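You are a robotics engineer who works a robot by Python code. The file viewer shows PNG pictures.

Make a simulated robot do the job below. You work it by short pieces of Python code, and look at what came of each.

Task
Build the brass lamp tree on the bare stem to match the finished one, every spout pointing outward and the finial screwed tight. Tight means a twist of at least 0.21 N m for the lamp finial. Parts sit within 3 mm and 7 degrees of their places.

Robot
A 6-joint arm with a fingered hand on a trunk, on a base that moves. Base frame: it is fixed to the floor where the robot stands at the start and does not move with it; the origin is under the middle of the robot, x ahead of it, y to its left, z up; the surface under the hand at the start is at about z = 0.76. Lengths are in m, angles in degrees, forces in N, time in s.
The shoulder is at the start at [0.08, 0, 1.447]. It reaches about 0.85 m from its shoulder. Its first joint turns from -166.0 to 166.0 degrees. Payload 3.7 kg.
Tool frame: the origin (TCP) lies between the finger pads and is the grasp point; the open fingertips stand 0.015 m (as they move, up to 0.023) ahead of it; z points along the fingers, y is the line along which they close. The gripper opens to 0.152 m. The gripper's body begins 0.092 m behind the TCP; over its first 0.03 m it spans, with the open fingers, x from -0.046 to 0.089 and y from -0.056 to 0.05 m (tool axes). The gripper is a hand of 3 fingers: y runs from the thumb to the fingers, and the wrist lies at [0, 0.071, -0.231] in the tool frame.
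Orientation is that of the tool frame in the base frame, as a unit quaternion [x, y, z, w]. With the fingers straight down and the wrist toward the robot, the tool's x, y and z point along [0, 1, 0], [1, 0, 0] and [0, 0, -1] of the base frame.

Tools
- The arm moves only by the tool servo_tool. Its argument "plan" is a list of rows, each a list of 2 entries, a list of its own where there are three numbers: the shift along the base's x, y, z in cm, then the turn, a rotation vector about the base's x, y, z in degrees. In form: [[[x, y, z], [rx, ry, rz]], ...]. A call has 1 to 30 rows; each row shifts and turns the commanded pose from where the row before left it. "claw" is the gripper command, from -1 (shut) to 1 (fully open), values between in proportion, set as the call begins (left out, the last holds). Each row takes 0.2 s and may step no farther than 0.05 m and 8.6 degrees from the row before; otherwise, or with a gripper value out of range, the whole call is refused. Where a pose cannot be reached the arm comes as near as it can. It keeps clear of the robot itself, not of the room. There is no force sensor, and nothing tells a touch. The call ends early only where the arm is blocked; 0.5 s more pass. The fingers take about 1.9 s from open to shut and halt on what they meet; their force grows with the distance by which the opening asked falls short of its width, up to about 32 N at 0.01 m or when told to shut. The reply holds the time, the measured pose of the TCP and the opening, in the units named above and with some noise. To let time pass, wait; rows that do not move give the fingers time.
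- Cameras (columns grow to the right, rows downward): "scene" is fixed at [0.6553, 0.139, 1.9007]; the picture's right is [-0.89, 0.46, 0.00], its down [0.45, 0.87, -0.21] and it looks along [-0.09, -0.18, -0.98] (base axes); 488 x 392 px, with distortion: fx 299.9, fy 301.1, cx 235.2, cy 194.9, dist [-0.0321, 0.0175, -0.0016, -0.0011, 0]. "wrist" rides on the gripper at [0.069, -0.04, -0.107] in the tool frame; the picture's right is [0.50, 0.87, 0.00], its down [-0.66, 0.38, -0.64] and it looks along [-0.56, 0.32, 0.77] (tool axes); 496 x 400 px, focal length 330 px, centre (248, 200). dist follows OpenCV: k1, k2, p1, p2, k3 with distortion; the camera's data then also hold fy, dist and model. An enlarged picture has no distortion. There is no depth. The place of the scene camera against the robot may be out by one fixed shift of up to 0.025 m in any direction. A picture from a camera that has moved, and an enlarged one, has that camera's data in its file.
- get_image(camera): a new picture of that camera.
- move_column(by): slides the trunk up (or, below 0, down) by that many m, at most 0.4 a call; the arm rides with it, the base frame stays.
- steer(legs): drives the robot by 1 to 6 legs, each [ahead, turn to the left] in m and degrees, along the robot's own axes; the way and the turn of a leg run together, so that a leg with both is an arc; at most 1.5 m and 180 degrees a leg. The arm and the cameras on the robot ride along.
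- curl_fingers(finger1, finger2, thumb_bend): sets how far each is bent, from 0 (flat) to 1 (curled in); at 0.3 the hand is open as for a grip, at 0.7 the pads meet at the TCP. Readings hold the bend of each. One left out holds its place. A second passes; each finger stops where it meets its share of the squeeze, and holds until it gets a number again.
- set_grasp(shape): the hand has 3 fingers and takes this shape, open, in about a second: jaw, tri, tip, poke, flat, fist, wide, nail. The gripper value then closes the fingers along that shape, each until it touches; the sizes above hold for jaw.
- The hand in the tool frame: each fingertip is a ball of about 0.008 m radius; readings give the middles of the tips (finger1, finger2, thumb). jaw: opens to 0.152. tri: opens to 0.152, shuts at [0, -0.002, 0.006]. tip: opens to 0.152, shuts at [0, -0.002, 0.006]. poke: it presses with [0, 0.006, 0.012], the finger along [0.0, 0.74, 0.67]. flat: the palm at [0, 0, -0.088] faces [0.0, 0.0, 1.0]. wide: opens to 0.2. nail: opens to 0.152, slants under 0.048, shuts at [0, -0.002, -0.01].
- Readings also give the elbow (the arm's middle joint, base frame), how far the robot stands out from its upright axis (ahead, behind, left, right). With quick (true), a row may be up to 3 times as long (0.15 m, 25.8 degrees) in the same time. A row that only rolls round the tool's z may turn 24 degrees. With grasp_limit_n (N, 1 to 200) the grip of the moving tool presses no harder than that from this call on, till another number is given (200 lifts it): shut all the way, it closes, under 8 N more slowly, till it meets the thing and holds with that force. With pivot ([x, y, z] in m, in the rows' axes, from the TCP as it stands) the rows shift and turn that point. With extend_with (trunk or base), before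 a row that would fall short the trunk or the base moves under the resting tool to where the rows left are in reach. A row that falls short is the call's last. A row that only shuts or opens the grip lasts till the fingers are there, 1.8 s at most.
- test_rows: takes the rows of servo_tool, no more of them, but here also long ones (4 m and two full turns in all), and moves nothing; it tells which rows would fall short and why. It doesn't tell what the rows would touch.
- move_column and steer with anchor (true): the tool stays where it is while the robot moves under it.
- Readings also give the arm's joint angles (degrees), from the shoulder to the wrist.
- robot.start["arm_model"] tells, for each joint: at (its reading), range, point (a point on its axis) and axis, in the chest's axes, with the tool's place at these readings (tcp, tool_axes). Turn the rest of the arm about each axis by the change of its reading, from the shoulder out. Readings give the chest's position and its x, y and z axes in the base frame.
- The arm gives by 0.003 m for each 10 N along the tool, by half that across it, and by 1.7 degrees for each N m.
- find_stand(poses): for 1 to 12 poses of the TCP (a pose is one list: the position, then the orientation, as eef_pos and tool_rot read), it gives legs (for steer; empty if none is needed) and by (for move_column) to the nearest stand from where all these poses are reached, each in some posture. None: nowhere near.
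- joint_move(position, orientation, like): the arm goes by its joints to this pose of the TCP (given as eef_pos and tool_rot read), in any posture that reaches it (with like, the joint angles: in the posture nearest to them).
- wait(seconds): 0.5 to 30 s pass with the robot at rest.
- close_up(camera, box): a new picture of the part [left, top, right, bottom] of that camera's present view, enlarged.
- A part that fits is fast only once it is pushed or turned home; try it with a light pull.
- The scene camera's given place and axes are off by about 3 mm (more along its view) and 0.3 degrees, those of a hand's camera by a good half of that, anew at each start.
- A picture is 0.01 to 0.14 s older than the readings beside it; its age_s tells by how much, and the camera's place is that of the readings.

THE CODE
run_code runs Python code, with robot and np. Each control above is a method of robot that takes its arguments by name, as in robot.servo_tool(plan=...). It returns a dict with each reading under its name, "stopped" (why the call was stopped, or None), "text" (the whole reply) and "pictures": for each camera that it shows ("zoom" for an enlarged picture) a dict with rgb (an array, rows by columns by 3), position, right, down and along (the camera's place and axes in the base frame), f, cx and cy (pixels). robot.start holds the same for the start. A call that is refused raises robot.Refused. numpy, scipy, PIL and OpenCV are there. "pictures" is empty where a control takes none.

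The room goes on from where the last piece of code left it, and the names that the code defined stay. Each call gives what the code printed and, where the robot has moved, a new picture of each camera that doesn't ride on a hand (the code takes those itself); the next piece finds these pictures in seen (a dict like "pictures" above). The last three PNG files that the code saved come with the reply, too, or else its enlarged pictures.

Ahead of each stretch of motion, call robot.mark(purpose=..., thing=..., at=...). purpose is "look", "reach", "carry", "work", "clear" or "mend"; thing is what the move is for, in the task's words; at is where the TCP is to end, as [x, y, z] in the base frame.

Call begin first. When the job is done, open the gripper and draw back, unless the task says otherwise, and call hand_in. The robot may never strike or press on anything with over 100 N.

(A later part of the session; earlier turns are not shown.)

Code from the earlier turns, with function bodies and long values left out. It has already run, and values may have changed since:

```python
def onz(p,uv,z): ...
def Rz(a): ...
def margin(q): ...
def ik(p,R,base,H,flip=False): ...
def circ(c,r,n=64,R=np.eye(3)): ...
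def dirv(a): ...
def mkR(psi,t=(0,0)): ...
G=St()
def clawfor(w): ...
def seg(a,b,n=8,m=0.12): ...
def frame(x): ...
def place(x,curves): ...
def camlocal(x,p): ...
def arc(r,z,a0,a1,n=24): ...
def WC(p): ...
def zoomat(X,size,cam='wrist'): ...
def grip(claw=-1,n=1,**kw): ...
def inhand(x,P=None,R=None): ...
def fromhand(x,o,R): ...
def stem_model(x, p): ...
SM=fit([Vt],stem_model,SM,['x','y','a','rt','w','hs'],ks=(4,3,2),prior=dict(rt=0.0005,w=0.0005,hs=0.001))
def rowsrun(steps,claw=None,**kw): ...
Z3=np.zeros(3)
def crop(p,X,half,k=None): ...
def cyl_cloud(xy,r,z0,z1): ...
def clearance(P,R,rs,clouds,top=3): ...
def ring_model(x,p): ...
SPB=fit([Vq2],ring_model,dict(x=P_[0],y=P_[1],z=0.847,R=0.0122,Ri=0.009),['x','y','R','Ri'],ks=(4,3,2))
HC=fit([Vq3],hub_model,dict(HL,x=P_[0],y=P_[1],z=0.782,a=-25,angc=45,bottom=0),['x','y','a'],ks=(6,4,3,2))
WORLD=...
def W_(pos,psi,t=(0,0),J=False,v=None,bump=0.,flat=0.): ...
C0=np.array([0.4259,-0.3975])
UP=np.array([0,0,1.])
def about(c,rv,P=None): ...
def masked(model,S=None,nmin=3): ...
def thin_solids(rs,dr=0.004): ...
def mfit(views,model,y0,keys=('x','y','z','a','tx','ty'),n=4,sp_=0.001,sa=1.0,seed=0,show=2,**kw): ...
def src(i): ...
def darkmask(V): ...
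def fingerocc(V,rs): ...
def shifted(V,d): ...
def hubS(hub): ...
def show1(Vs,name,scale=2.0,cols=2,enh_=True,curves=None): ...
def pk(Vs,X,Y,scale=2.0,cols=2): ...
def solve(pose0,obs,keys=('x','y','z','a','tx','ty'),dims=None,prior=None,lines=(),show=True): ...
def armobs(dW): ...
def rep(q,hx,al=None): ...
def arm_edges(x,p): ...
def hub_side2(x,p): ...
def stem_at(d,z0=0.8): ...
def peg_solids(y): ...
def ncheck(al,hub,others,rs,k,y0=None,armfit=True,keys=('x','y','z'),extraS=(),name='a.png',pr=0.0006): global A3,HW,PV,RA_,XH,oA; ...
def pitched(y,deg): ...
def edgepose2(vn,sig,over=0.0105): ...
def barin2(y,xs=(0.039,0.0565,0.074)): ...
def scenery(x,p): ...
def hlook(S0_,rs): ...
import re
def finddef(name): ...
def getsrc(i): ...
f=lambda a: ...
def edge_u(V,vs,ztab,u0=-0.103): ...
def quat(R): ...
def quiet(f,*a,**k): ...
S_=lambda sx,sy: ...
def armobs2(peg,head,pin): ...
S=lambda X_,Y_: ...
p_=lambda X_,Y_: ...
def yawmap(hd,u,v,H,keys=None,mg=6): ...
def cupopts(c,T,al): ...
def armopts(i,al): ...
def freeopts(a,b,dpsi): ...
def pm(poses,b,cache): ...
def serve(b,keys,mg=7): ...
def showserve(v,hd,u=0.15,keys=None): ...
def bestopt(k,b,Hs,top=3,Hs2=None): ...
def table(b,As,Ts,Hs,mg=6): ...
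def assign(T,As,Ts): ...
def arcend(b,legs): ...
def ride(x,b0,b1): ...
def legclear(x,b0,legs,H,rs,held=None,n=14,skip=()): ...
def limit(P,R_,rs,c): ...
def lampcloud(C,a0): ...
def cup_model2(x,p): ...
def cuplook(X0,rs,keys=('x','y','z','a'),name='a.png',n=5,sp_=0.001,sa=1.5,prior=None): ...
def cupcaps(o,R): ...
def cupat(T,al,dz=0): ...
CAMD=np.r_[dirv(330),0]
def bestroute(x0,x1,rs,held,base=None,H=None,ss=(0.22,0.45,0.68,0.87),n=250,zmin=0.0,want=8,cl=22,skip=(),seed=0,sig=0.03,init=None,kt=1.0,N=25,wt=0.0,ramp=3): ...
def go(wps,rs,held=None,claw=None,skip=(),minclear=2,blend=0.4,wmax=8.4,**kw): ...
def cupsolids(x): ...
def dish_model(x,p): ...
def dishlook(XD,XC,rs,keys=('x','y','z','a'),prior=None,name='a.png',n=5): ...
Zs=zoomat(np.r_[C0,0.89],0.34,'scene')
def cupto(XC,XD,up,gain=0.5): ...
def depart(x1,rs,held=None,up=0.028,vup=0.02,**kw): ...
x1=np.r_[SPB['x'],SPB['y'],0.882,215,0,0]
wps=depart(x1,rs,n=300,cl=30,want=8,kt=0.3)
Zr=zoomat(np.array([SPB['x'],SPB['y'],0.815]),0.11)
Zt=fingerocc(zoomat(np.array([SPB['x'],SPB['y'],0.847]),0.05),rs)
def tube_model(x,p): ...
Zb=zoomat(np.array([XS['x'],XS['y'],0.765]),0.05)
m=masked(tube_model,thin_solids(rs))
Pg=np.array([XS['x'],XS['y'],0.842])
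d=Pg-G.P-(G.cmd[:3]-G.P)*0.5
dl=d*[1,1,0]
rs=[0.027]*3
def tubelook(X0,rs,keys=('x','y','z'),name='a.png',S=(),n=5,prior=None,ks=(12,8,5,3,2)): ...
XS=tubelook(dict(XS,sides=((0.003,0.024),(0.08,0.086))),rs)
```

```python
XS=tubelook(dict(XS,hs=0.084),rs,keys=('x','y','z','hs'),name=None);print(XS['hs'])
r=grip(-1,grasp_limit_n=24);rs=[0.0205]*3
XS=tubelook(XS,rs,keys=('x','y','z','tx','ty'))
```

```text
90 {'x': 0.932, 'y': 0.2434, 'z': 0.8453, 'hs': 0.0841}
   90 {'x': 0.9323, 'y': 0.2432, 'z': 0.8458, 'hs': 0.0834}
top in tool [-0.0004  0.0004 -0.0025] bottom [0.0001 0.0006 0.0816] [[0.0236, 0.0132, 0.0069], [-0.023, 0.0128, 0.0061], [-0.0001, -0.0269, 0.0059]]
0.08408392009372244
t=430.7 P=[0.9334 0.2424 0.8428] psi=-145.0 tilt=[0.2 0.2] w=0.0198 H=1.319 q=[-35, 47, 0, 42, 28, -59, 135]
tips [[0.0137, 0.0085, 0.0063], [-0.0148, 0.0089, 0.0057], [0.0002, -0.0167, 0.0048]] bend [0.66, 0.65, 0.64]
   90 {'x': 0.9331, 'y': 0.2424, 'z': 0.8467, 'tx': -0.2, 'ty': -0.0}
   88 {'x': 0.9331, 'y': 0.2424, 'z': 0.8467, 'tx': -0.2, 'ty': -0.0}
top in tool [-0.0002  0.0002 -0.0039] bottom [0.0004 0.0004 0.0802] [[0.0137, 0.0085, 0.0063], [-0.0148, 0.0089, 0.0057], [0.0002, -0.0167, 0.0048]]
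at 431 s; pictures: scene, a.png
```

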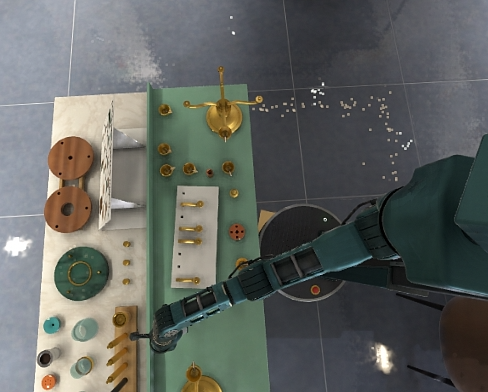

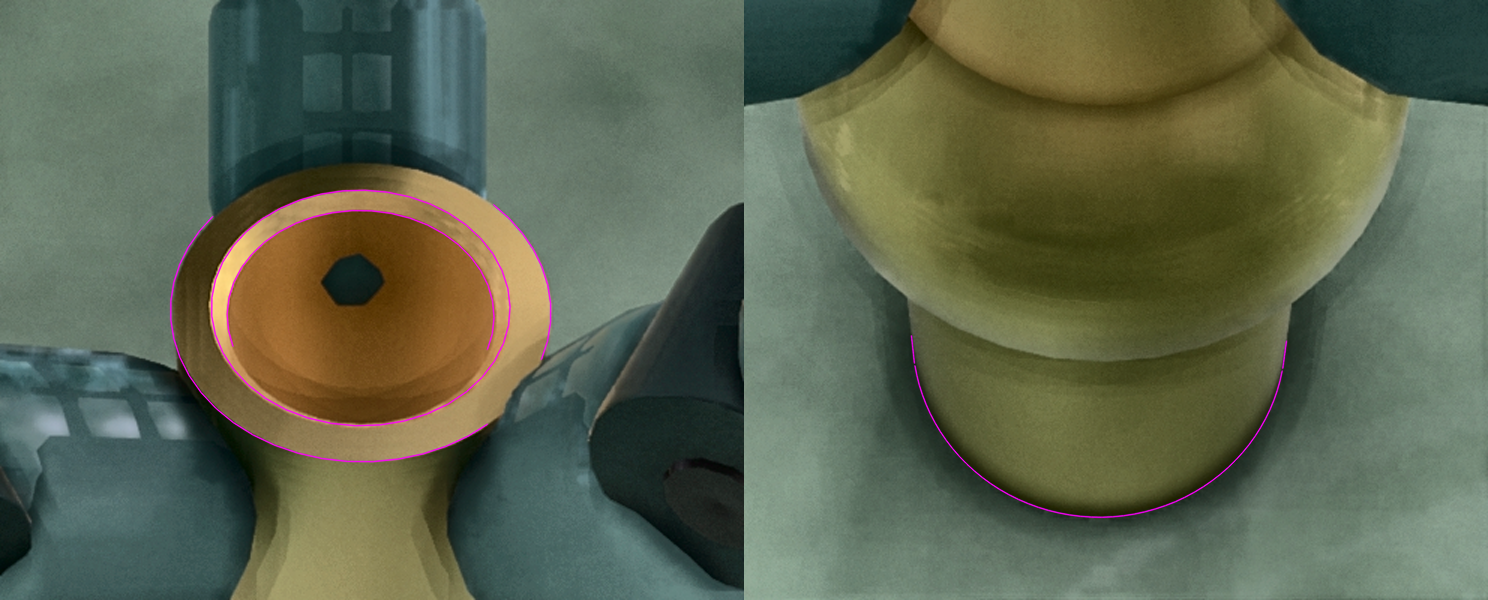

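```python
oS,RS=inhand(XS);WORLD.pop('spacer');hs_=XS['hs']
def tubecaps(o,R,h_,bulge=True): return [(o-R[:,2]*0.01,o-R[:,2]*(h_-0.0115),0.0127)]+([(o-R[:,2]*h_*0.5,o-R[:,2]*(h_*0.5+0.001),0.019)] if bulge else [])
held=tubecaps(oS,RS,hs_)
robot.mark(purpose='carry',thing='brass spacer',at=[float(C0[0]),float(C0[1]),0.942])
r=rowsrun([(UP*0.005,Z3),(UP*0.012,Z3),(UP*0.015,Z3),(UP*0.006,Z3)])
XS=tubelook(fromhand(XS,oS,RS),rs,keys=('x','y','z','tx','ty'),name=None);o2,R2_=inhand(XS)
assert np.linalg.norm(o2-oS)<0.003;oS,RS=o2,R2_
psf=137;x1=np.r_[np.r_[C0,1.0153+0.013+0.081]-mkR(psf)@CAMD*0.016,psf,0,0]
wps=bestroute(G.cmd,x1,rs,held,n=400,cl=35,want=8,kt=0.3,ramp=6)
r=go(wps,rs,held)
XS=tubelook(fromhand(XS,oS,RS),rs,keys=('x','y','z','tx','ty'),name=None)
for i in range(29,42):
    for l in getsrc(i).splitlines():
        if 'stem_model' in l and 'def ' not in l: print(i,l[:300])
Zt=zoomat(np.r_[C0,1.012],0.05);Zs=zoomat(np.r_[C0,1.02],0.17,'scene');show1([Zt,WC(G.W),Zs],'a.png',scale=1.25,cols=3)
```

```text
t=432.1 P=[0.9315 0.2438 0.8827] psi=-145.1 tilt=[0.3 0. ] w=0.0199 H=1.319 q=[-35, 46, 0, 53, 25, -67, 139]
  cmd [   0.9334    0.243     0.8801 -145.021     0.0658    0.0388] lag mm [-2.1  0.3  1.8]
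   107 {'x': 0.9309, 'y': 0.2437, 'z': 0.8865, 'tx': -0.0, 'ty': -0.9}
   107 {'x': 0.9309, 'y': 0.2437, 'z': 0.8865, 'tx': -0.0, 'ty': -0.9}
top in tool [-0.0003  0.0005 -0.0038] bottom [ 0.0008 -0.0004  0.0803] [[0.0137, 0.0085, 0.0063], [-0.0148, 0.0089, 0.0057], [0.0002, -0.0167, 0.0048]]
route margin 9.6 clear 40.2 length 0.845 turn -78 lean share 0.30 ['u 0.2040 v 0.6158 z 0.9387', 'u 0.1740 v 0.4409 z 0.9904', 'u 0.1123 v 0.2638 z 1.0407', 'u 0.0476 v 0.1139 z 1.0791']
rows 21 min margin 9.6 end margin 21.1 max joint step 9.1 max tilt 0.2
  clear mm [(15.4, 'stem', 'held', 21), (40.3, 'arm7', 'held', 4), (70.6, 'wall', 'held', 1)]
t=437.4 P=[ 0.4327 -0.3851  1.1074] psi=-222.6 tilt=[-0.   0.3] w=0.0202 H=1.319 q=[48, 67, 0, 58, 26, -93, 146]
  lag mm/deg [ 3.6 -3.1 -1.6] [ 0.4  -0.07  0.31]
   103 {'x': 0.4328, 'y': -0.3848, 'z': 1.1112, 'tx': -0.9, 'ty': 0.6}
   103 {'x': 0.4328, 'y': -0.3848, 'z': 1.1112, 'tx': -0.9, 'ty': 0.6}
top in tool [-0.0003  0.0002 -0.0038] bottom [ 0.0009 -0.0004  0.0802] [[0.0147, 0.0075, 0.0058], [-0.0148, 0.0089, 0.0057], [0.0002, -0.0167, 0.0048]]
29 SM=fit([Vt],stem_model,SM,['x','y','a','rt','w','hs'],ks=(4,3,2))
29 S2=fit([Vst1],stem_model,SM,['x','y'],ks=(4,3,2))
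29 sheet([(Vt,stem_model(SM,Vt)),(Vh,hub_model(b6,Vh)+stem_model(S2,Vst1))],'f.png')
31 SM=fit([Vt],stem_model,SM,['x','y','a','rt','w','hs'],ks=(4,3,2),prior=dict(rt=0.0005,w=0.0005,hs=0.001))
31 S2=fit([Vst1],stem_model,SM,['x','y'],ks=(4,3,2))
31 sheet([(Vt,stem_model(SM,Vt)),(Vst1,stem_model(S2,Vst1))],'f.png')
32 sheet([(WC(G.W),hub_model(y,G.W)),(Vh,hub_model(y,Vh)+stem_model(SM,Vh))],'f.png')
34 sheet([(V,hub_model(y2,V)+stem_model(SM,V)[:1]),(Vb,base_model(bs,Vb))],'f.png')
35 sheet([enh(V),q,(Vc,[circ((*ST,0.838),0.024),circ((*ST,0.765),0.075)]+stem_model(dict(SM,L=0.16),Vc)),WC(G.W)],'f.png')
37 s3=fit([Vh],stem_model,dict(SM,x=ST[0],y=ST[1],hs=0.06,L=0.1,w=0.0118),['x'],ks=(4,3,2))
37 sheet([(V,hub_model(y2,V)),(Vh,hub_model(y3,Vh)+stem_model(s3,Vh))],'f.png')
Traceback (most recent call last):
  File "code420", line 15, in <module>
    Zt=zoomat(np.r_[C0,1.012],0.05);Zs=zoomat(np.r_[C0,1.02],0.17,'scene');show1([Zt,WC(G.W),Zs],'a.png',scale=1.25,cols=3)
                                       ~~~~~~^^^^^^^^^^^^^^^^^^^^^^^^^^^^^
  File "code20", line 7, in zoomat
    C=WC(G.W) if cam=='wrist' else SC(S0)
                                   ~~^^^^
  File "code9", line 1, in SC
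    def SC(p): return scn(p,SH,SRV)
                      ~~~^^^^^^^^^^
  File "code8", line 14, in scn
    q=dict(p);q['position']=np.array(p['position'])+sh
TypeError: cannot convert dictionary update sequence element #0 to a sequence
at 437 s; pictures: scene, 1527_zoom.png, 1528_zoom.png, 1529_zoom.png
```

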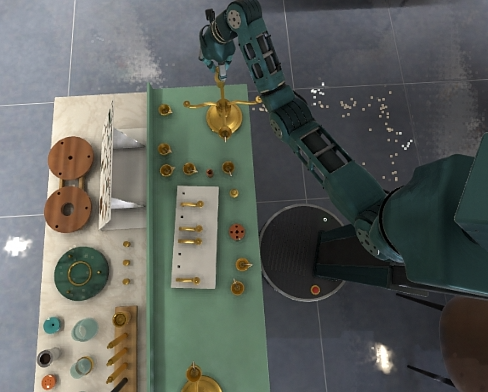

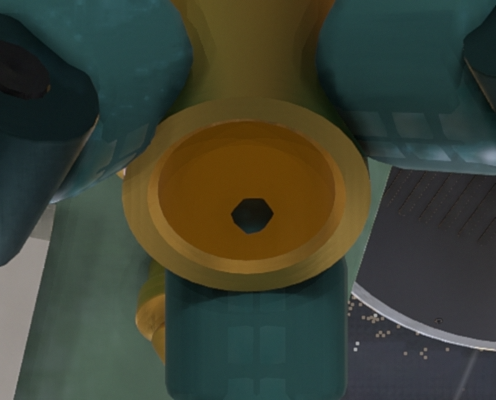

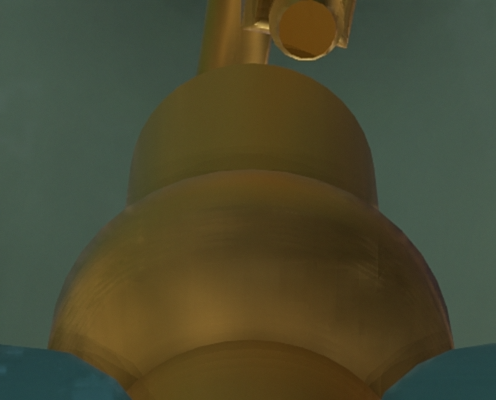

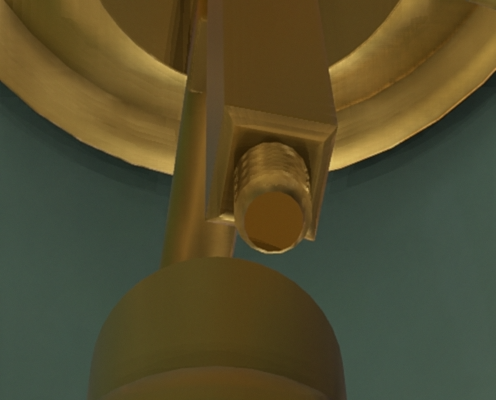

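```python
import ast,types,dis
for i in range(1,30):
    for l in getsrc(i).splitlines():
        if re.search(r'\bS0\s*=',l): print(i,l[:200])
S0=robot.start['pictures']['scene']
def clash(frm):
    asg=set()
    for i in range(frm,600):
        try: t=ast.parse(getsrc(i))
        except Exception: continue
        def walk(n):
            for ch in ast.iter_child_nodes(n):
                if isinstance(ch,ast.FunctionDef): asg.add(ch.name);continue
                if isinstance(ch,(ast.Lambda,ast.ListComp,ast.DictComp,ast.GeneratorExp,ast.SetComp)): continue
                if isinstance(ch,ast.Name) and isinstance(ch.ctx,ast.Store): asg.add(ch.id)
                walk(ch)
        walk(t)
    def gl(co):
        s={i.argval for i in dis.get_instructions(co) if i.opname=='LOAD_GLOBAL'}
        for k in co.co_consts:
            if isinstance(k,types.CodeType): s|=gl(k)
        return s
    out={}
    for nm,fn in list(globals().items()):
        if isinstance(fn,types.FunctionType) and fn.__code__.co_filename.startswith('code') and int(fn.__code__.co_filename[4:])<frm:
            for g in gl(fn.__code__)&asg: out.setdefault(g,[]).append(nm)
    return out
print(clash(346));print(SM)
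```

```text
1 r=robot.get_image(camera='scene'); S0=r['pictures']['scene']
{'S0': ['zoomat', 'rawcam'], 'T': ['resid'], 'dish_model': ['armfit', 'armv', 'allarm', 'traymodel', 'dishfit'], 'RA_': ['armlook', 'pegcheck', 'armlook2', 'socklook', 'sidelook', 'lowest', 'align', 'nalign', 'ncheck'], 'A3': ['armlook', 'pegcheck', 'armlook2', 'socklook', 'sidelook', 'align', 'ncheck'], 'oA': ['armlook', 'relmove', 'pegcheck', 'armlook2', 'socklook', 'sidelook', 'lowest', 'align', 'nalign', 'ncheck'], 'hs_': ['traymodel'], 'Zs': ['sidelook'], 'y': ['sidelook'], 'RS': ['sidelook'], 'p_': ['armobs'], 'AL': ['rep'], 'PV': ['ncheck']}
{'x': np.float64(0.4268827580460482), 'y': np.float64(-0.39779797659818905), 'z': np.float64(1.015308623522199), 'a': np.float64(-22.667578001898846), 'rt': np.float64(0.0029745848183071826), 'w': np.float64(0.01213885958995197), 'hs': np.float64(0.015883902719931065)}
at 437 s; pictures: none, as the robot has not moved
```

```python
Zt=zoomat(np.r_[C0,1.008],0.036);Zs=zoomat(np.r_[C0,1.03],0.17,'scene');Zl=zoomat(np.r_[C0,0.95],0.09)
o,R=frame(XS);sol=[('c',o,o-R[:,2]*(hs_-0.008),0.0135)]
m=masked(stem_model,sol)
XM=mfit([Zt],m,dict(SM,tx=0,ty=0,x=C0[0],y=C0[1]),keys=('x','y'),n=6,sp_=0.002,ks=(30,20,12,8,5,3,2),show=3)
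XM2=mfit([Zt],m,XM,keys=('x','y','z','a'),n=5,sp_=0.001,ks=(8,5,3,2),show=3)
PV=[Zt,Zl,crop(Zs,np.r_[C0,1.02],120),WC(G.W)]
show1(PV,'a.png',curves=[m(XM,Zt),[],tube_model(XS,PV[2])+stem_model(dict(SM,tx=0,ty=0),PV[2]),[]])
print(o-R[:,2]*hs_)
```

```text
51 {'x': 0.4237, 'y': -0.3961}
   46 {'x': 0.4237, 'y': -0.3961}
   17 {'x': 0.4279, 'y': -0.3958}
   59 {'x': 0.4238, 'y': -0.3957, 'z': 1.0141, 'a': -22.5}
   54 {'x': 0.4238, 'y': -0.3957, 'z': 1.0141, 'a': -22.5}
   50 {'x': 0.4238, 'y': -0.3956, 'z': 1.0137, 'a': -22.5}
[ 0.4319 -0.3861  1.0271]
at 437 s; pictures: a.png
```

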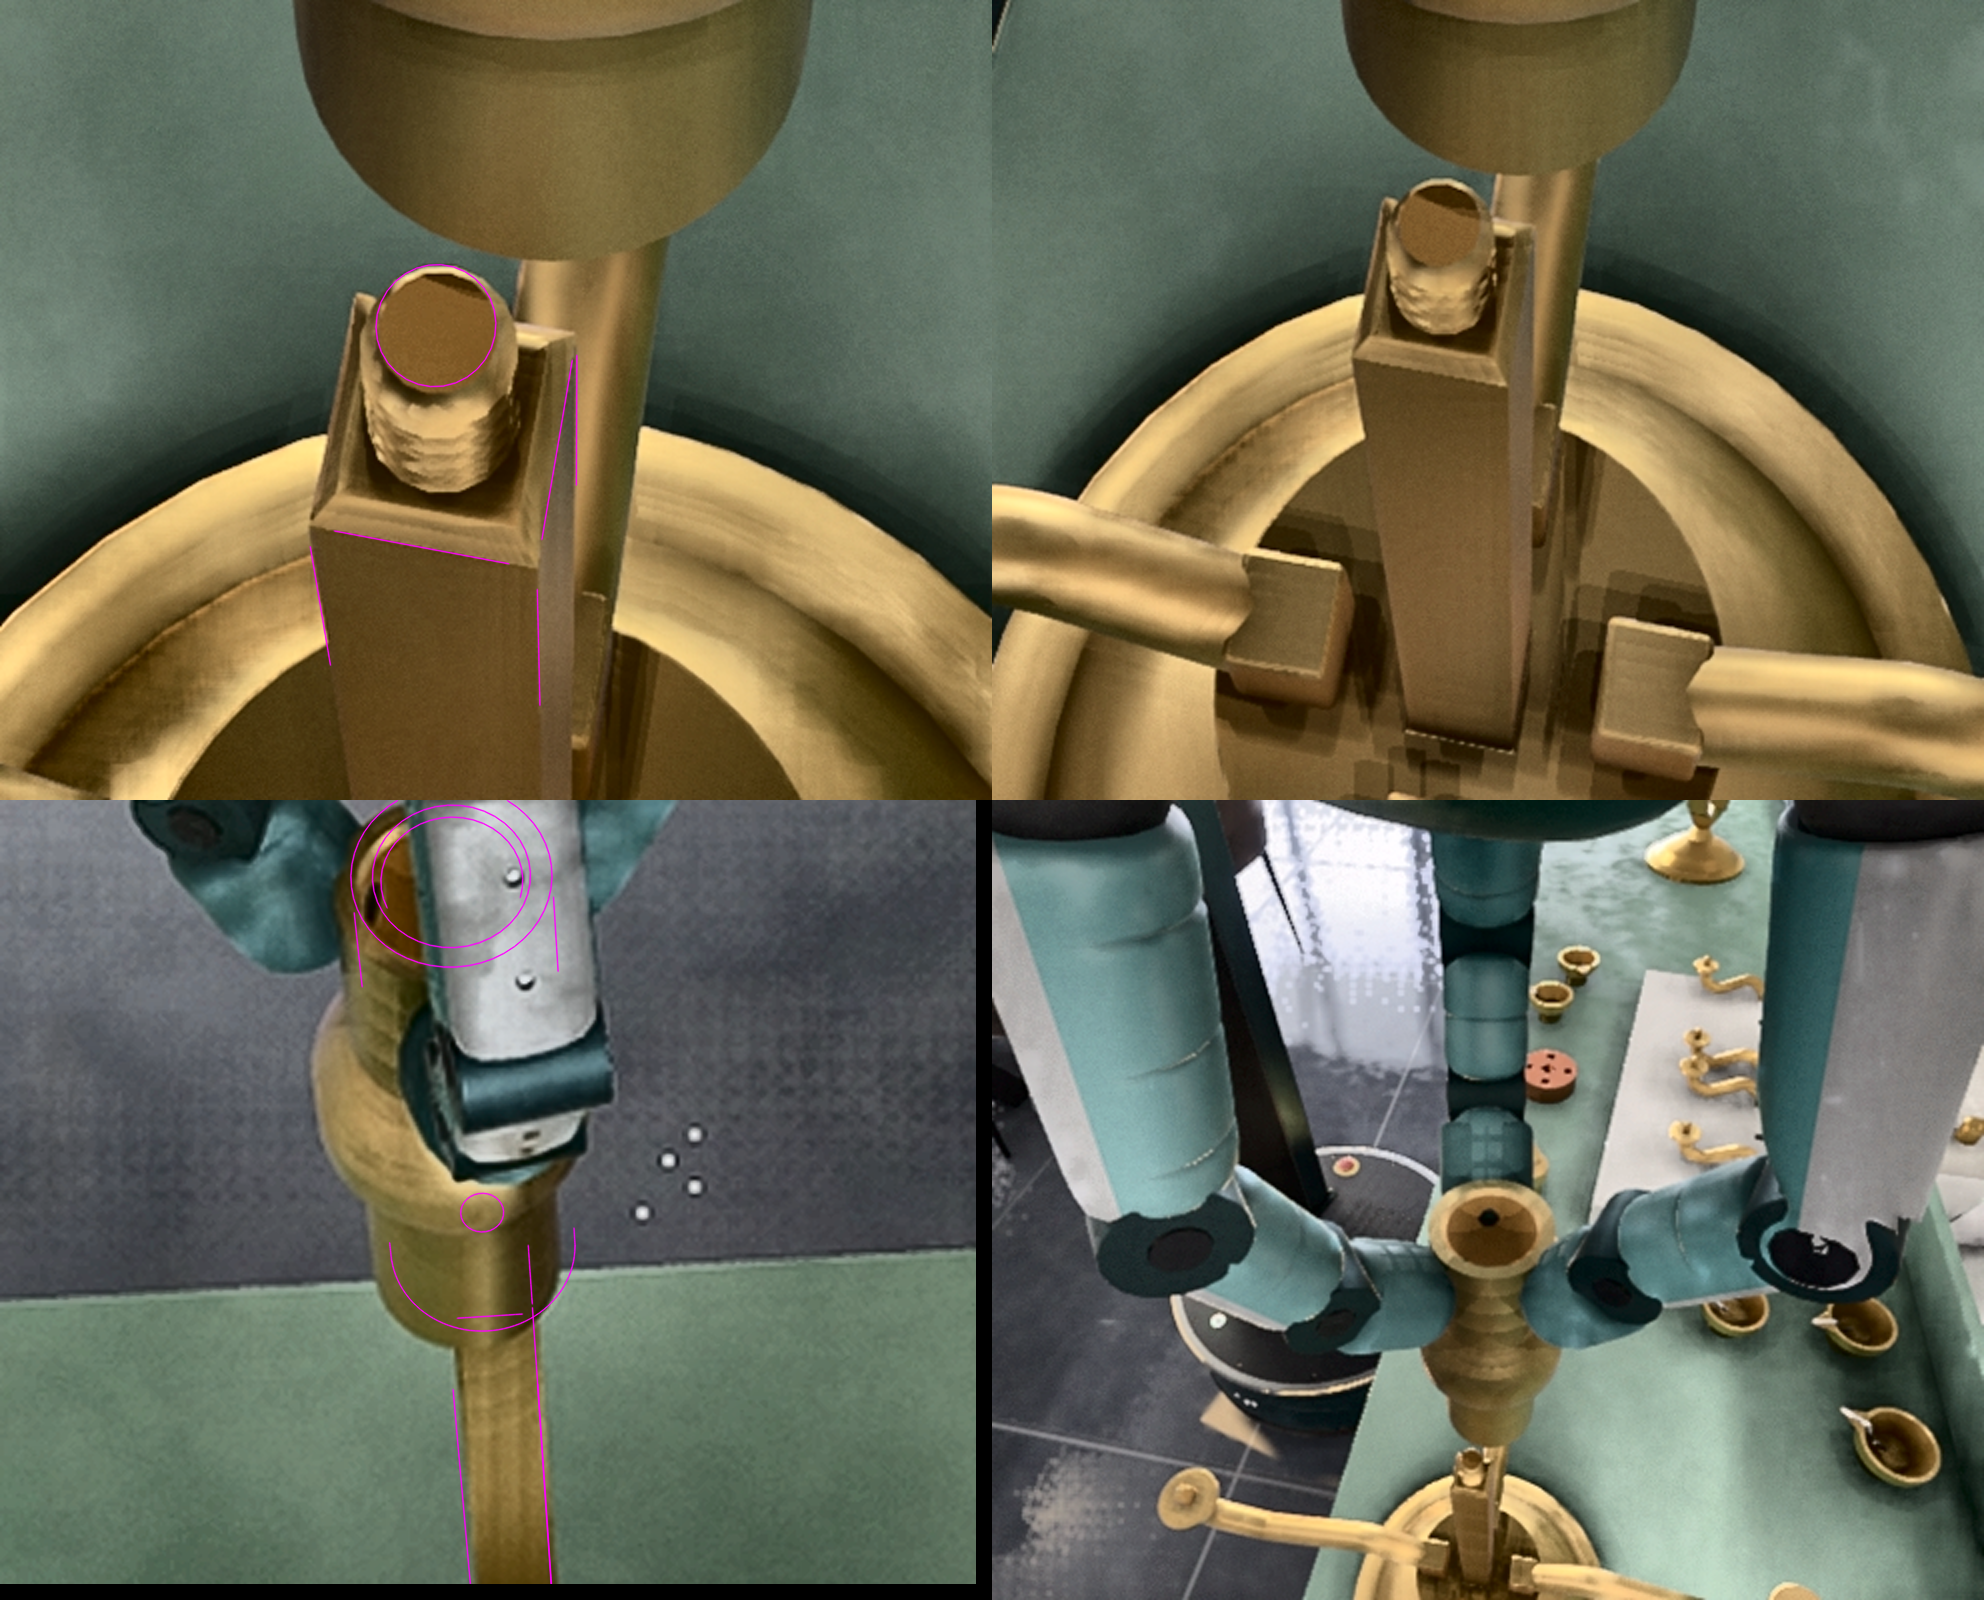

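```python
XM=dict(XM2);oS,RS=inhand(XS)
def tubeto(XS,XM,zb,gain=0.3):
    o,R=frame(XS);f=o-R[:,2]*XS['hs'];rv=-np.array([XS['tx'],XS['ty'],0.])*0.8
    return about(f,rv,G.P)+np.array([XM['x'],XM['y'],zb])-f-(G.cmd[:3]-G.P)*gain,rv
def stemtrack(XS,XM,rs,z0,z1,name='a.png',hub=None):
    """the shaft's edges below the held tube"""
    o,R=frame(XS);sol=[('c',o,o-R[:,2]*(XS['hs']-0.008),0.0137)]+thin_solids(rs)
    Zb=fingerocc(zoomat(np.array([XM['x'],XM['y'],z1-0.008]),0.05),rs);Zl=fingerocc(zoomat(np.array([XM['x'],XM['y'],z0+0.03]),0.07),rs)
    def mod(x,p):
        xv=dict(x,**x['vis']) if 'vis' in x else x;c=camlocal(xv,p);w=x['w']/2;K=np.array([[w,w],[-w,w],[-w,-w],[w,-w]]);az=np.degrees(np.arctan2(c[1],c[0]));vis=[(c[:2]-K[i])@(K[i]+K[(i+1)%4])>0 for i in range(4)];cs=[]
        for i in range(4):
            if vis[i] or vis[i-1]: cs.append(seg([*K[i],z0-x['z']],[*K[i],z1-x['z']],40,0))
            if vis[i] and hub: cs.append(seg([*K[i]*1.03,z0-x['z']],[*K[(i+1)%4]*1.03,z0-x['z']],24))
        return place(x,cs)
    m=masked(mod,sol);X=mfit([Zb,Zl],m,XM,keys=('x','y'),n=5,sp_=0.0008,ks=(12,8,5,3,2),show=2)
    f=o-R[:,2]*XS['hs'];e=f-[X['x'],X['y'],0];cd=G.R@CAMD;print('bottom minus stem: toward camera %.1f sideways %.1f  z %.4f tilt %s'%(e[:2]@cd[:2]*1e3,e[:2]@[-cd[1],cd[0]]*1e3,f[2],np.round([XS['tx'],XS['ty']],1)))
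    if name: show1([Zb,Zl],name,curves=[m(X,Zb)+tube_model(XS,Zb)[3:4],m(X,Zl)],scale=1.5)
    return X
Xb0=stemtrack(XS,XM,rs,0.8595,0.995,name=None,hub=1);print('foot-based minus top-based',Xb0['x']-XM['x'],Xb0['y']-XM['y'])
d,rv=tubeto(XS,XM,1.0085);dz=1.0085-(frame(XS)[0]-frame(XS)[1][:,2]*hs_)[2];dl=d-UP*dz;print(d,rv)
r=rowsrun([(dl*0.4+UP*dz*0.05,rv*0.4),(dl*0.45+UP*dz*0.2,rv*0.45),(dl*0.15+UP*dz*0.3,rv*0.15),(UP*dz*0.3,Z3),(UP*dz*0.15,Z3)])
XS=tubelook(fromhand(XS,oS,RS),rs,keys=('x','y','z','tx','ty'),name=None)
Xb=stemtrack(XS,Xb0,rs,0.8595,0.995,hub=1)
```

```text
94 {'x': 0.4235, 'y': -0.3965}
   94 {'x': 0.4235, 'y': -0.3965}
bottom minus stem: toward camera -12.0 sideways 5.9  z 1.0271 tilt [-0.9  0.6]
foot-based minus top-based -0.00023749870670303208 -0.0008089734158177042
[-0.0082 -0.0113 -0.019 ] [ 0.7112 -0.4503 -0.    ]
t=438.9 P=[ 0.4223 -0.3941  1.0903] psi=-222.9 tilt=[ 0.6 -0.5] w=0.0201 H=1.319 q=[49, 67, 0, 53, 27, -90, 143]
  cmd [   0.4226   -0.3943    1.0897 -222.8575    0.6819   -0.3444] lag mm [-0.9  0.1  0.8]
   106 {'x': 0.4224, 'y': -0.3938, 'z': 1.0943, 'tx': -0.3, 'ty': -0.2}
   100 {'x': 0.4224, 'y': -0.3939, 'z': 1.0943, 'tx': -0.3, 'ty': -0.2}
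top in tool [-0.0002  0.0001 -0.0039] bottom [ 0.001  -0.0003  0.0802] [[0.0147, 0.0075, 0.0058], [-0.0148, 0.0089, 0.0057], [0.0002, -0.0167, 0.0048]]
   93 {'x': 0.4249, 'y': -0.3968}
   93 {'x': 0.4249, 'y': -0.3968}
bottom minus stem: toward camera -2.0 sideways -2.7  z 1.0102 tilt [-0.3 -0.2]
at 439 s; pictures: scene, a.png
```

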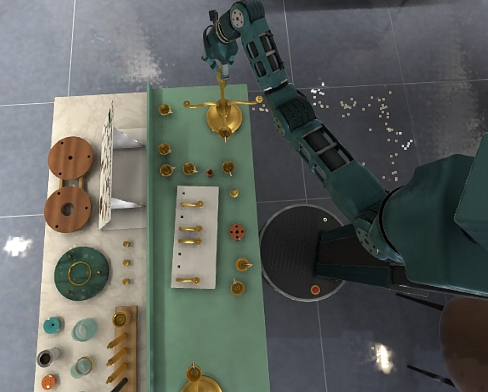

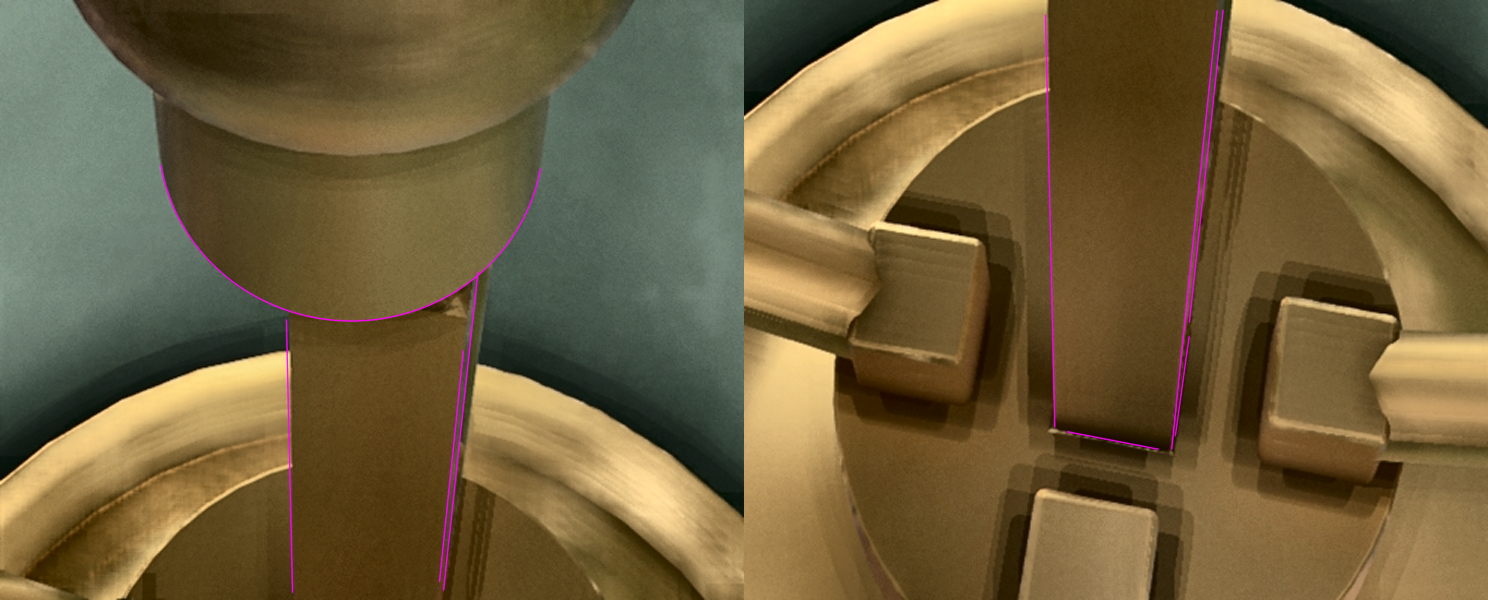

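```python
Zb=zoomat(np.array([Xb0['x'],Xb0['y'],0.995-0.008]),0.05);V_,q_=pk([Zb],467,318,1.5);pc=onz(V_,q_,XM['z']-XM['hs'])
K=[pc[:2]-0.00607*1.4142*dirv(XM['a']+45+90*k) for k in range(4)];K.sort(key=lambda p:np.linalg.norm(p-[Xb['x'],Xb['y']]));print('stem from shoulder corner',K[0])
tg=dict(XM,x=(K[0][0]+Xb['x']+0.0002)/2,y=(K[0][1]+Xb['y']+0.0008)/2);oS,RS=inhand(XS)
d,rv=tubeto(XS,tg,0.995,0.0);dz=0.995-(frame(XS)[0]-frame(XS)[1][:,2]*hs_)[2];dl=d-UP*dz;print(d,rv)
robot.mark(purpose='work',thing='brass spacer',at=[float(C0[0]),float(C0[1]),0.941])
r=rowsrun([(dl*0.7+UP*dz*0.08,rv*0.7),(dl*0.3+UP*dz*0.2,rv*0.3),(UP*dz*0.2,Z3),(UP*dz*0.2,Z3),(UP*dz*0.2,Z3),(UP*dz*0.12,Z3)])
XS=tubelook(fromhand(XS,oS,RS),rs,keys=('x','y','z','tx','ty'),name=None)
Xb=stemtrack(XS,Xb,rs,0.8595,0.98,hub=1)
```

```text
stem from shoulder corner [ 0.4253 -0.3959]
[ 0.0028 -0.002  -0.0152] [ 0.2138  0.181  -0.    ]
t=440.7 P=[ 0.4253 -0.3941  1.075 ] psi=-222.9 tilt=[ 1.  -0.4] w=0.02 H=1.319 q=[49, 67, 0, 51, 27, -88, 142]
  cmd [   0.4253   -0.3963    1.0745 -222.8592    0.8957   -0.1634] lag mm [-0.3  1.5  0.2]
   93 {'x': 0.4253, 'y': -0.3936, 'z': 1.0788, 'tx': -1.2, 'ty': -0.0}
   92 {'x': 0.4253, 'y': -0.3937, 'z': 1.0788, 'tx': -1.2, 'ty': -0.0}
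top in tool [-0.0004  0.0003 -0.0038] bottom [ 0.0024 -0.0016  0.0802] [[0.0147, 0.0075, 0.0058], [-0.0148, 0.0089, 0.0057], [0.0002, -0.0167, 0.0048]]
   103 {'x': 0.4253, 'y': -0.3953}
   101 {'x': 0.4253, 'y': -0.3953}
bottom minus stem: toward camera 0.1 sideways 0.0  z 0.9947 tilt [-1.2 -0. ]
at 441 s; pictures: scene, a.png
```

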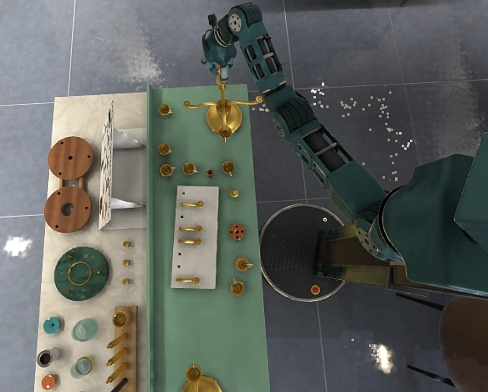

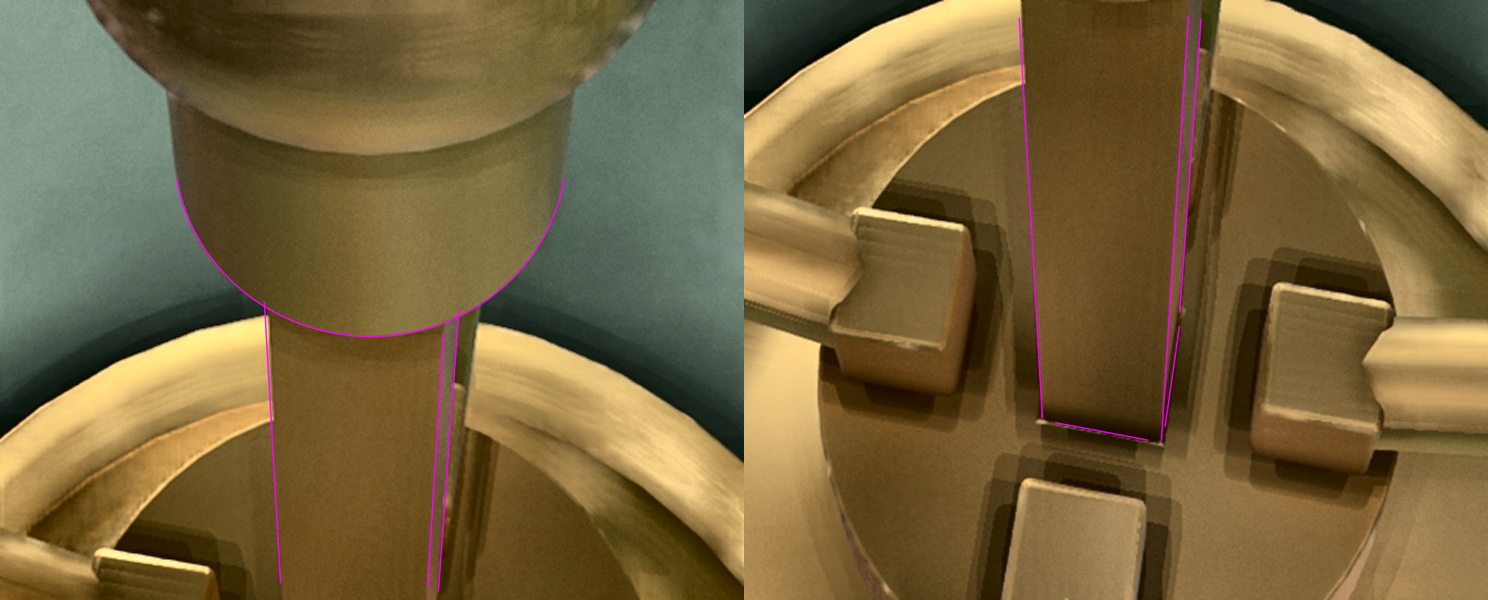

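```python
oS,RS=inhand(XS);dl=np.array([Xb['x']-XS['x'],Xb['y']-XS['y'],0]);print(dl)
st=[0.004,0.008,0.012,0.016,0.018,0.018,0.016,0.012,0.006]
r=rowsrun([(dl*a-UP*z,np.array([-0.4,0,0])*a) for a,z in zip([0.6,0.4]+[0]*7,st)])
y0=fromhand(XS,oS,RS);y0.update(tx=0,ty=0)
XS=tubelook(y0,rs,keys=('x','y','z','tx','ty'),S=[('b',np.r_[Xb['x'],Xb['y'],0],Rz(-22.7),np.array([-.0062,-.0062,y0['z']]),np.array([.0062,.0062,1.015]))])
print('bottom z',XS['z']-hs_,'tilt',XS['tx'],XS['ty'])
```

```text
[ 0.     -0.0017  0.    ]
t=443.1 P=[ 0.4243 -0.3966  0.9669] psi=-222.8 tilt=[ 0.7 -0.2] w=0.02 H=1.319 q=[49, 60, 0, 42, 28, -73, 135]
  cmd [   0.4254   -0.398     0.9645 -222.8586    0.4957   -0.1634] lag mm [-0.9  0.6  1.5]
   88 {'x': 0.4243, 'y': -0.3964, 'z': 0.9708, 'tx': -0.3, 'ty': -0.1}
   87 {'x': 0.4243, 'y': -0.3964, 'z': 0.9708, 'tx': -0.3, 'ty': -0.1}
top in tool [-0.0002  0.0002 -0.004 ] bottom [ 0.0009 -0.0006  0.0801] [[0.0147, 0.0075, 0.0058], [-0.0148, 0.0089, 0.0057], [0.0002, -0.0167, 0.0048]]
bottom z 0.8867439219390848 tilt -0.26105045231145985 -0.10821755247034189
at 443 s; pictures: scene, a.png
```

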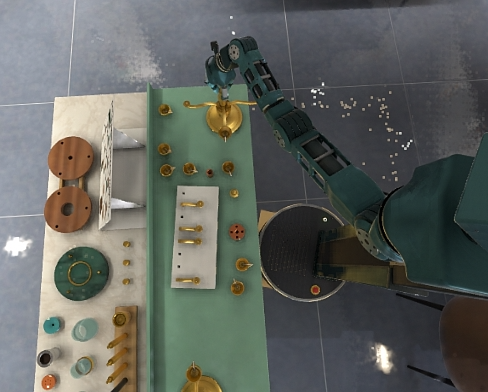

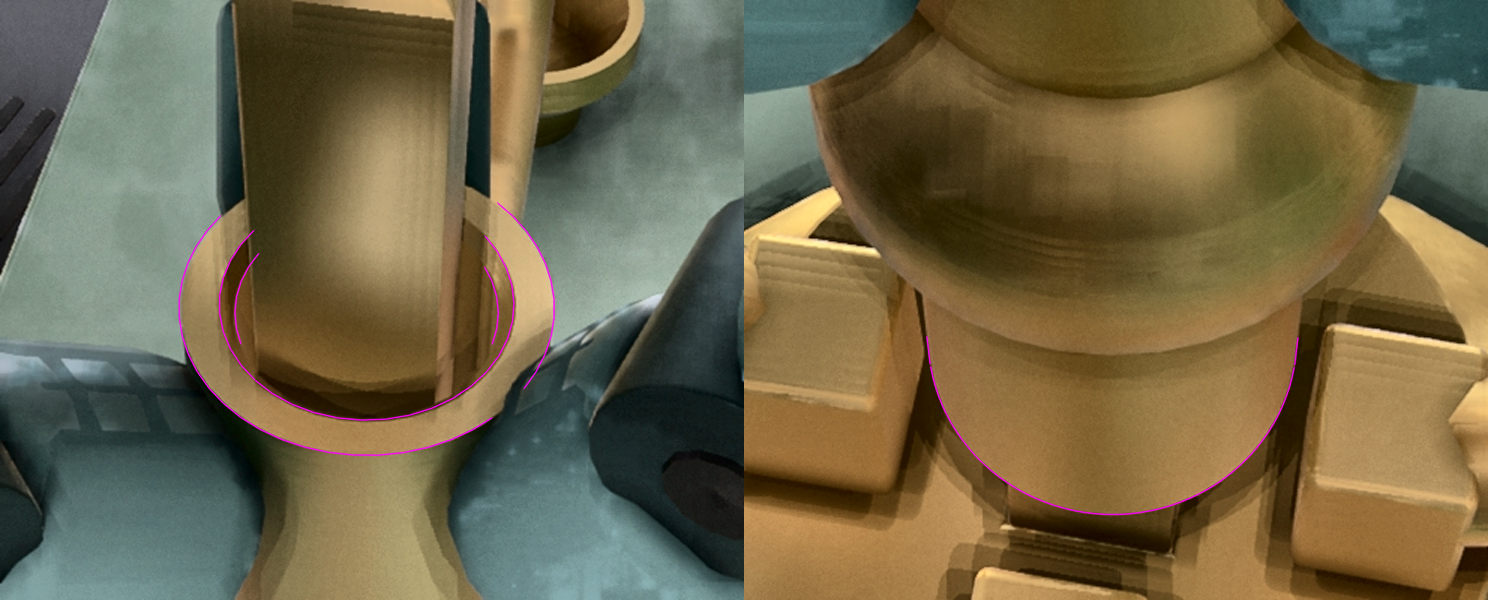

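```python
oS,RS=inhand(XS)
r=rowsrun([(-UP*z,Z3) for z in (0.005,0.008,0.007,0.0035,0.0015)])
SB=lambda z: [('b',np.r_[Xb['x'],Xb['y'],0],Rz(-22.7),np.array([-.0062,-.0062,z]),np.array([.0062,.0062,1.015]))]
y0=fromhand(XS,oS,RS);XS1=tubelook(dict(y0,bot=0),rs,keys=('x','y','z'),S=SB(y0['z']),name=None);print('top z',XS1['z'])
robot.mark(purpose='clear',thing='brass spacer',at=[float(C0[0]),float(C0[1]),1.04])
r=grip(clawfor(0.05));rs=[0.033]*3
XS2=tubelook(dict(XS1,z=XS1['z']-0.001),rs,keys=('x','y','z'),S=SB(y0['z']));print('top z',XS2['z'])
WORLD['spacer']=np.concatenate([cyl_cloud(C0,0.0127,0.862,0.945),cyl_cloud(C0,0.018,0.893,0.913)])
for ps in range(0,360,15):
    qa=[ik(np.array([HC['x'],HC['y'],z]),mkR(ps),G.base,G.H) for z in (0.781,0.83)];qc=[ik(np.r_[C0,z],mkR(ps),G.base,G.H) for z in (0.965,1.05)]
    print(ps,'pick',[round(margin(q)) for q in qa],None if qa[0] is None else round(qa[0][6]),clearance(np.array([HC['x'],HC['y'],0.781]),mkR(ps),[0.046]*3,{k:WORLD[k] for k in ('cup6','arm3','arm4','finial')},1),'place',[round(margin(q)) for q in qc],None if qc[1] is None else round(qc[1][6]))
for i in range(22,47):
    s_=getsrc(i)
    if 'robot.mark' in s_ or 'nudge' in s_ or 'grip(' in s_: print('#--',i);print(s_[:700])
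```

```text
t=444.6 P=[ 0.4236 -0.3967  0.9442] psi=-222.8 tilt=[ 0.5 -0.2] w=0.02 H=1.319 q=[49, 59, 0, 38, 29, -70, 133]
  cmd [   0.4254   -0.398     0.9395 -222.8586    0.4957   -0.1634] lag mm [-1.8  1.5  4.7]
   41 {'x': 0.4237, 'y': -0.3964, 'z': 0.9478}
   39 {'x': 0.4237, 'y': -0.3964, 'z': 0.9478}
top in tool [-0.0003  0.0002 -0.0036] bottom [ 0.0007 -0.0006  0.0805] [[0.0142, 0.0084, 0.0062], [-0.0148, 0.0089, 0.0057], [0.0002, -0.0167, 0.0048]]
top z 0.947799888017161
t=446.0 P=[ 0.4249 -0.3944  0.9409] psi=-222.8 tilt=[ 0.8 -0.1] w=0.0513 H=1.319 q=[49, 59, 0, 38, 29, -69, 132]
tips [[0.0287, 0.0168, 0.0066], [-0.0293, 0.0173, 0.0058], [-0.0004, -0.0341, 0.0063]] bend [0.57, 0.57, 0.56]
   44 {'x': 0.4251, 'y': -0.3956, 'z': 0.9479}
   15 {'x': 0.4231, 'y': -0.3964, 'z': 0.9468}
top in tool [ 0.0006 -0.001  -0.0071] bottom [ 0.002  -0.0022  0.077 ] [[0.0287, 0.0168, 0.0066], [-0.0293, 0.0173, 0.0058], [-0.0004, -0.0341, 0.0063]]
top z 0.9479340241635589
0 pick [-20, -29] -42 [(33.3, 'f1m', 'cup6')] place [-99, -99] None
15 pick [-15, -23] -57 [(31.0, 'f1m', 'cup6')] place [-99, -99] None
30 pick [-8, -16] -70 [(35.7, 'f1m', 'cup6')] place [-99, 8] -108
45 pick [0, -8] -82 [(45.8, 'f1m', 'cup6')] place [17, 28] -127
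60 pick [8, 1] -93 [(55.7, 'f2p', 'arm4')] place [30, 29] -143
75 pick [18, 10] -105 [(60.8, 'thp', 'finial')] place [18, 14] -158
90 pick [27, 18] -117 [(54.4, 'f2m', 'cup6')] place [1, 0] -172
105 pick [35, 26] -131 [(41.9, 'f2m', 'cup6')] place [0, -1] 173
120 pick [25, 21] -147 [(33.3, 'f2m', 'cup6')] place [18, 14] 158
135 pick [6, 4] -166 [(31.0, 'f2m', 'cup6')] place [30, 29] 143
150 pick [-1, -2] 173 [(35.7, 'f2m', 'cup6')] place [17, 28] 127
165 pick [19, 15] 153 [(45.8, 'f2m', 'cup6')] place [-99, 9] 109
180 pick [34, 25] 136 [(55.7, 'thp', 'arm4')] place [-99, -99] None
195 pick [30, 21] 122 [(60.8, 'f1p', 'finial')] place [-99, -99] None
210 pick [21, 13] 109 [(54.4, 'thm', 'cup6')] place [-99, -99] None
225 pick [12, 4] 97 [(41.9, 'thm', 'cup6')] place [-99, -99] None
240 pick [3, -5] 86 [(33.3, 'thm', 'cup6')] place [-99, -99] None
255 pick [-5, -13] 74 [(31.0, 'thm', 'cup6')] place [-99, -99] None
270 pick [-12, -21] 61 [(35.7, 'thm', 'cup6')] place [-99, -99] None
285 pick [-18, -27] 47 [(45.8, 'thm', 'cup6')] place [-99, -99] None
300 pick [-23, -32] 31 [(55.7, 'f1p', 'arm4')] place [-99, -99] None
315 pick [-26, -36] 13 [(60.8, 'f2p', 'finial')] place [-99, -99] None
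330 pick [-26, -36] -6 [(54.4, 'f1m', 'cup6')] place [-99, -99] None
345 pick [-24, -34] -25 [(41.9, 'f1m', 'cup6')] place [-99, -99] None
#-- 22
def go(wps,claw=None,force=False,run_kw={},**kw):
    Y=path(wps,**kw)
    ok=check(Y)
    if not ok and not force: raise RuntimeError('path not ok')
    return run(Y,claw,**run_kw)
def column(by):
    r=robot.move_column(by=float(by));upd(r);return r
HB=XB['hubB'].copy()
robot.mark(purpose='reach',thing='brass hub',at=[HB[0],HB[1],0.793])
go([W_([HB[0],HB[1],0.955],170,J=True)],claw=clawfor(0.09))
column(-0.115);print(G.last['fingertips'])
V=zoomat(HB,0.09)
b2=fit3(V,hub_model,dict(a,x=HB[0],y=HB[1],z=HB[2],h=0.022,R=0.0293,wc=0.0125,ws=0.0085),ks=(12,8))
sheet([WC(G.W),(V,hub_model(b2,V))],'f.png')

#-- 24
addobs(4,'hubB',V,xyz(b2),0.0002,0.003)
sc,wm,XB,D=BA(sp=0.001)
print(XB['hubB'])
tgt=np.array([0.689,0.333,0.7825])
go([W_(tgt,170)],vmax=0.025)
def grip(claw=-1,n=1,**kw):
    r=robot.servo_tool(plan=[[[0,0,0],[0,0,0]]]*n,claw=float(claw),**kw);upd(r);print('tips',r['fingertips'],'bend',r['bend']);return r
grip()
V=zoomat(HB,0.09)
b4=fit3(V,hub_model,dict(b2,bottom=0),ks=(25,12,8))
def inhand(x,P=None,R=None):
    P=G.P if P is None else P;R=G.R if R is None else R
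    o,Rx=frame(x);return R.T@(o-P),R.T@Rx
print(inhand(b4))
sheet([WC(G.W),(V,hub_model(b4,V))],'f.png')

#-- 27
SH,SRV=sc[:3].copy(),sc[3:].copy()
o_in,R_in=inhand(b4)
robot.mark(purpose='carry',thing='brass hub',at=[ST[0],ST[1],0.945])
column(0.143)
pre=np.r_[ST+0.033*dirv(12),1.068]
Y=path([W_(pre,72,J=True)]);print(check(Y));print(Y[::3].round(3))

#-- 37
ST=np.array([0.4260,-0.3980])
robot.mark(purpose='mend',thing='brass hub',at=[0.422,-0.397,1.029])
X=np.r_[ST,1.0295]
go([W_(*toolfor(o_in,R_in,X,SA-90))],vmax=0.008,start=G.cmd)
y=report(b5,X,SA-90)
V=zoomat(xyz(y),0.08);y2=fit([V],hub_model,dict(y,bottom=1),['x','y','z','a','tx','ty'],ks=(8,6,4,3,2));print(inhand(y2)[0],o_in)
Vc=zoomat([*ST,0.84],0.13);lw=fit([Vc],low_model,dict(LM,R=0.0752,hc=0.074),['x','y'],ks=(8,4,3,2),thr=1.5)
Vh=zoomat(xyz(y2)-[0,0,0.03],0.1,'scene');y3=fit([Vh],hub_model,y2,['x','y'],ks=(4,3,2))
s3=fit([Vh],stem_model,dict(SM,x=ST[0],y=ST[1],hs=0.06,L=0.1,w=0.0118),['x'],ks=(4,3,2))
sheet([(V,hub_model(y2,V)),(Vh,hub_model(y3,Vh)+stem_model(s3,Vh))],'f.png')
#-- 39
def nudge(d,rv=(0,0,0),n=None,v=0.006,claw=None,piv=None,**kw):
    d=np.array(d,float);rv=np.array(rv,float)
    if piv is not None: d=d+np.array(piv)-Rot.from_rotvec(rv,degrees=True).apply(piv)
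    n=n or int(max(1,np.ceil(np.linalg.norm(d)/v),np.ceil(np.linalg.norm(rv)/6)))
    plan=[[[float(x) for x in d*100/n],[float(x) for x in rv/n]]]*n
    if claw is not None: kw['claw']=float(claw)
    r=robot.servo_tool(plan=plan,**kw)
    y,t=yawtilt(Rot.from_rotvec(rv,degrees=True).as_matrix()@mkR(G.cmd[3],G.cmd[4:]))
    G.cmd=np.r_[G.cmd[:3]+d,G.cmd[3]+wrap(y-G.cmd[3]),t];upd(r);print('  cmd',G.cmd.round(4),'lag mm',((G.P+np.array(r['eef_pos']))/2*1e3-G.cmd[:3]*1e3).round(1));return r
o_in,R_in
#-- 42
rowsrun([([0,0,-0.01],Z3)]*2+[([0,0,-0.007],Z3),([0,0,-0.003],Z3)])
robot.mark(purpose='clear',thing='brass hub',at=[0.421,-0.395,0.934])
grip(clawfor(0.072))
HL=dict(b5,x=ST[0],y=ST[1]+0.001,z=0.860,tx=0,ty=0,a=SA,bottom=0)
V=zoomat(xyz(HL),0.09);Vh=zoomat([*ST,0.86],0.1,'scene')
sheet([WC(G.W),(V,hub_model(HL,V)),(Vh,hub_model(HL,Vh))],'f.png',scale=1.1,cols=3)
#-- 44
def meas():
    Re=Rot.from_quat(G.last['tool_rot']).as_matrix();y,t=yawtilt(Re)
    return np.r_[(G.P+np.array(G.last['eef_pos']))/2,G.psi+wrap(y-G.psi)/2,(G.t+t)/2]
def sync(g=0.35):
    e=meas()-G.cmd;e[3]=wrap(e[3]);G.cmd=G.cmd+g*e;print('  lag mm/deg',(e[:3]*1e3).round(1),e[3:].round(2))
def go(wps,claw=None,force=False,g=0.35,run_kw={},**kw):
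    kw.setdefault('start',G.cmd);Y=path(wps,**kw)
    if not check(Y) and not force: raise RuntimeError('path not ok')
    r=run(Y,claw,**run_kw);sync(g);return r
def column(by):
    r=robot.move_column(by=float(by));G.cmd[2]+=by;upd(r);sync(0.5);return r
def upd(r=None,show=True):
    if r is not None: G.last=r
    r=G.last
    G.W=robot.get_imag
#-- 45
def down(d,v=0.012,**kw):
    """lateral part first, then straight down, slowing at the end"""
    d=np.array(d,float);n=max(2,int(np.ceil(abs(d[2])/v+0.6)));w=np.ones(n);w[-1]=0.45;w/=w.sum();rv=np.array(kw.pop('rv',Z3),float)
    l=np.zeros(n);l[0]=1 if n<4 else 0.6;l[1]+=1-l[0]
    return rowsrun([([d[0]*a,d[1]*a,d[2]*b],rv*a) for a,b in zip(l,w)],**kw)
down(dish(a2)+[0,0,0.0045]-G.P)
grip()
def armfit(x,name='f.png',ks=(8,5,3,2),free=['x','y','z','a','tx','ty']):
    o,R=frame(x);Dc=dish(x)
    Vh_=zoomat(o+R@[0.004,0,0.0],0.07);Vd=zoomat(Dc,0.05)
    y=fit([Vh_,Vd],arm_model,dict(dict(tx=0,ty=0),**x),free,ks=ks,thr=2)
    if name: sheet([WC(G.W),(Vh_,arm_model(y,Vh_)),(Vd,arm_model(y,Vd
at 446 s; pictures: scene, a.png
```

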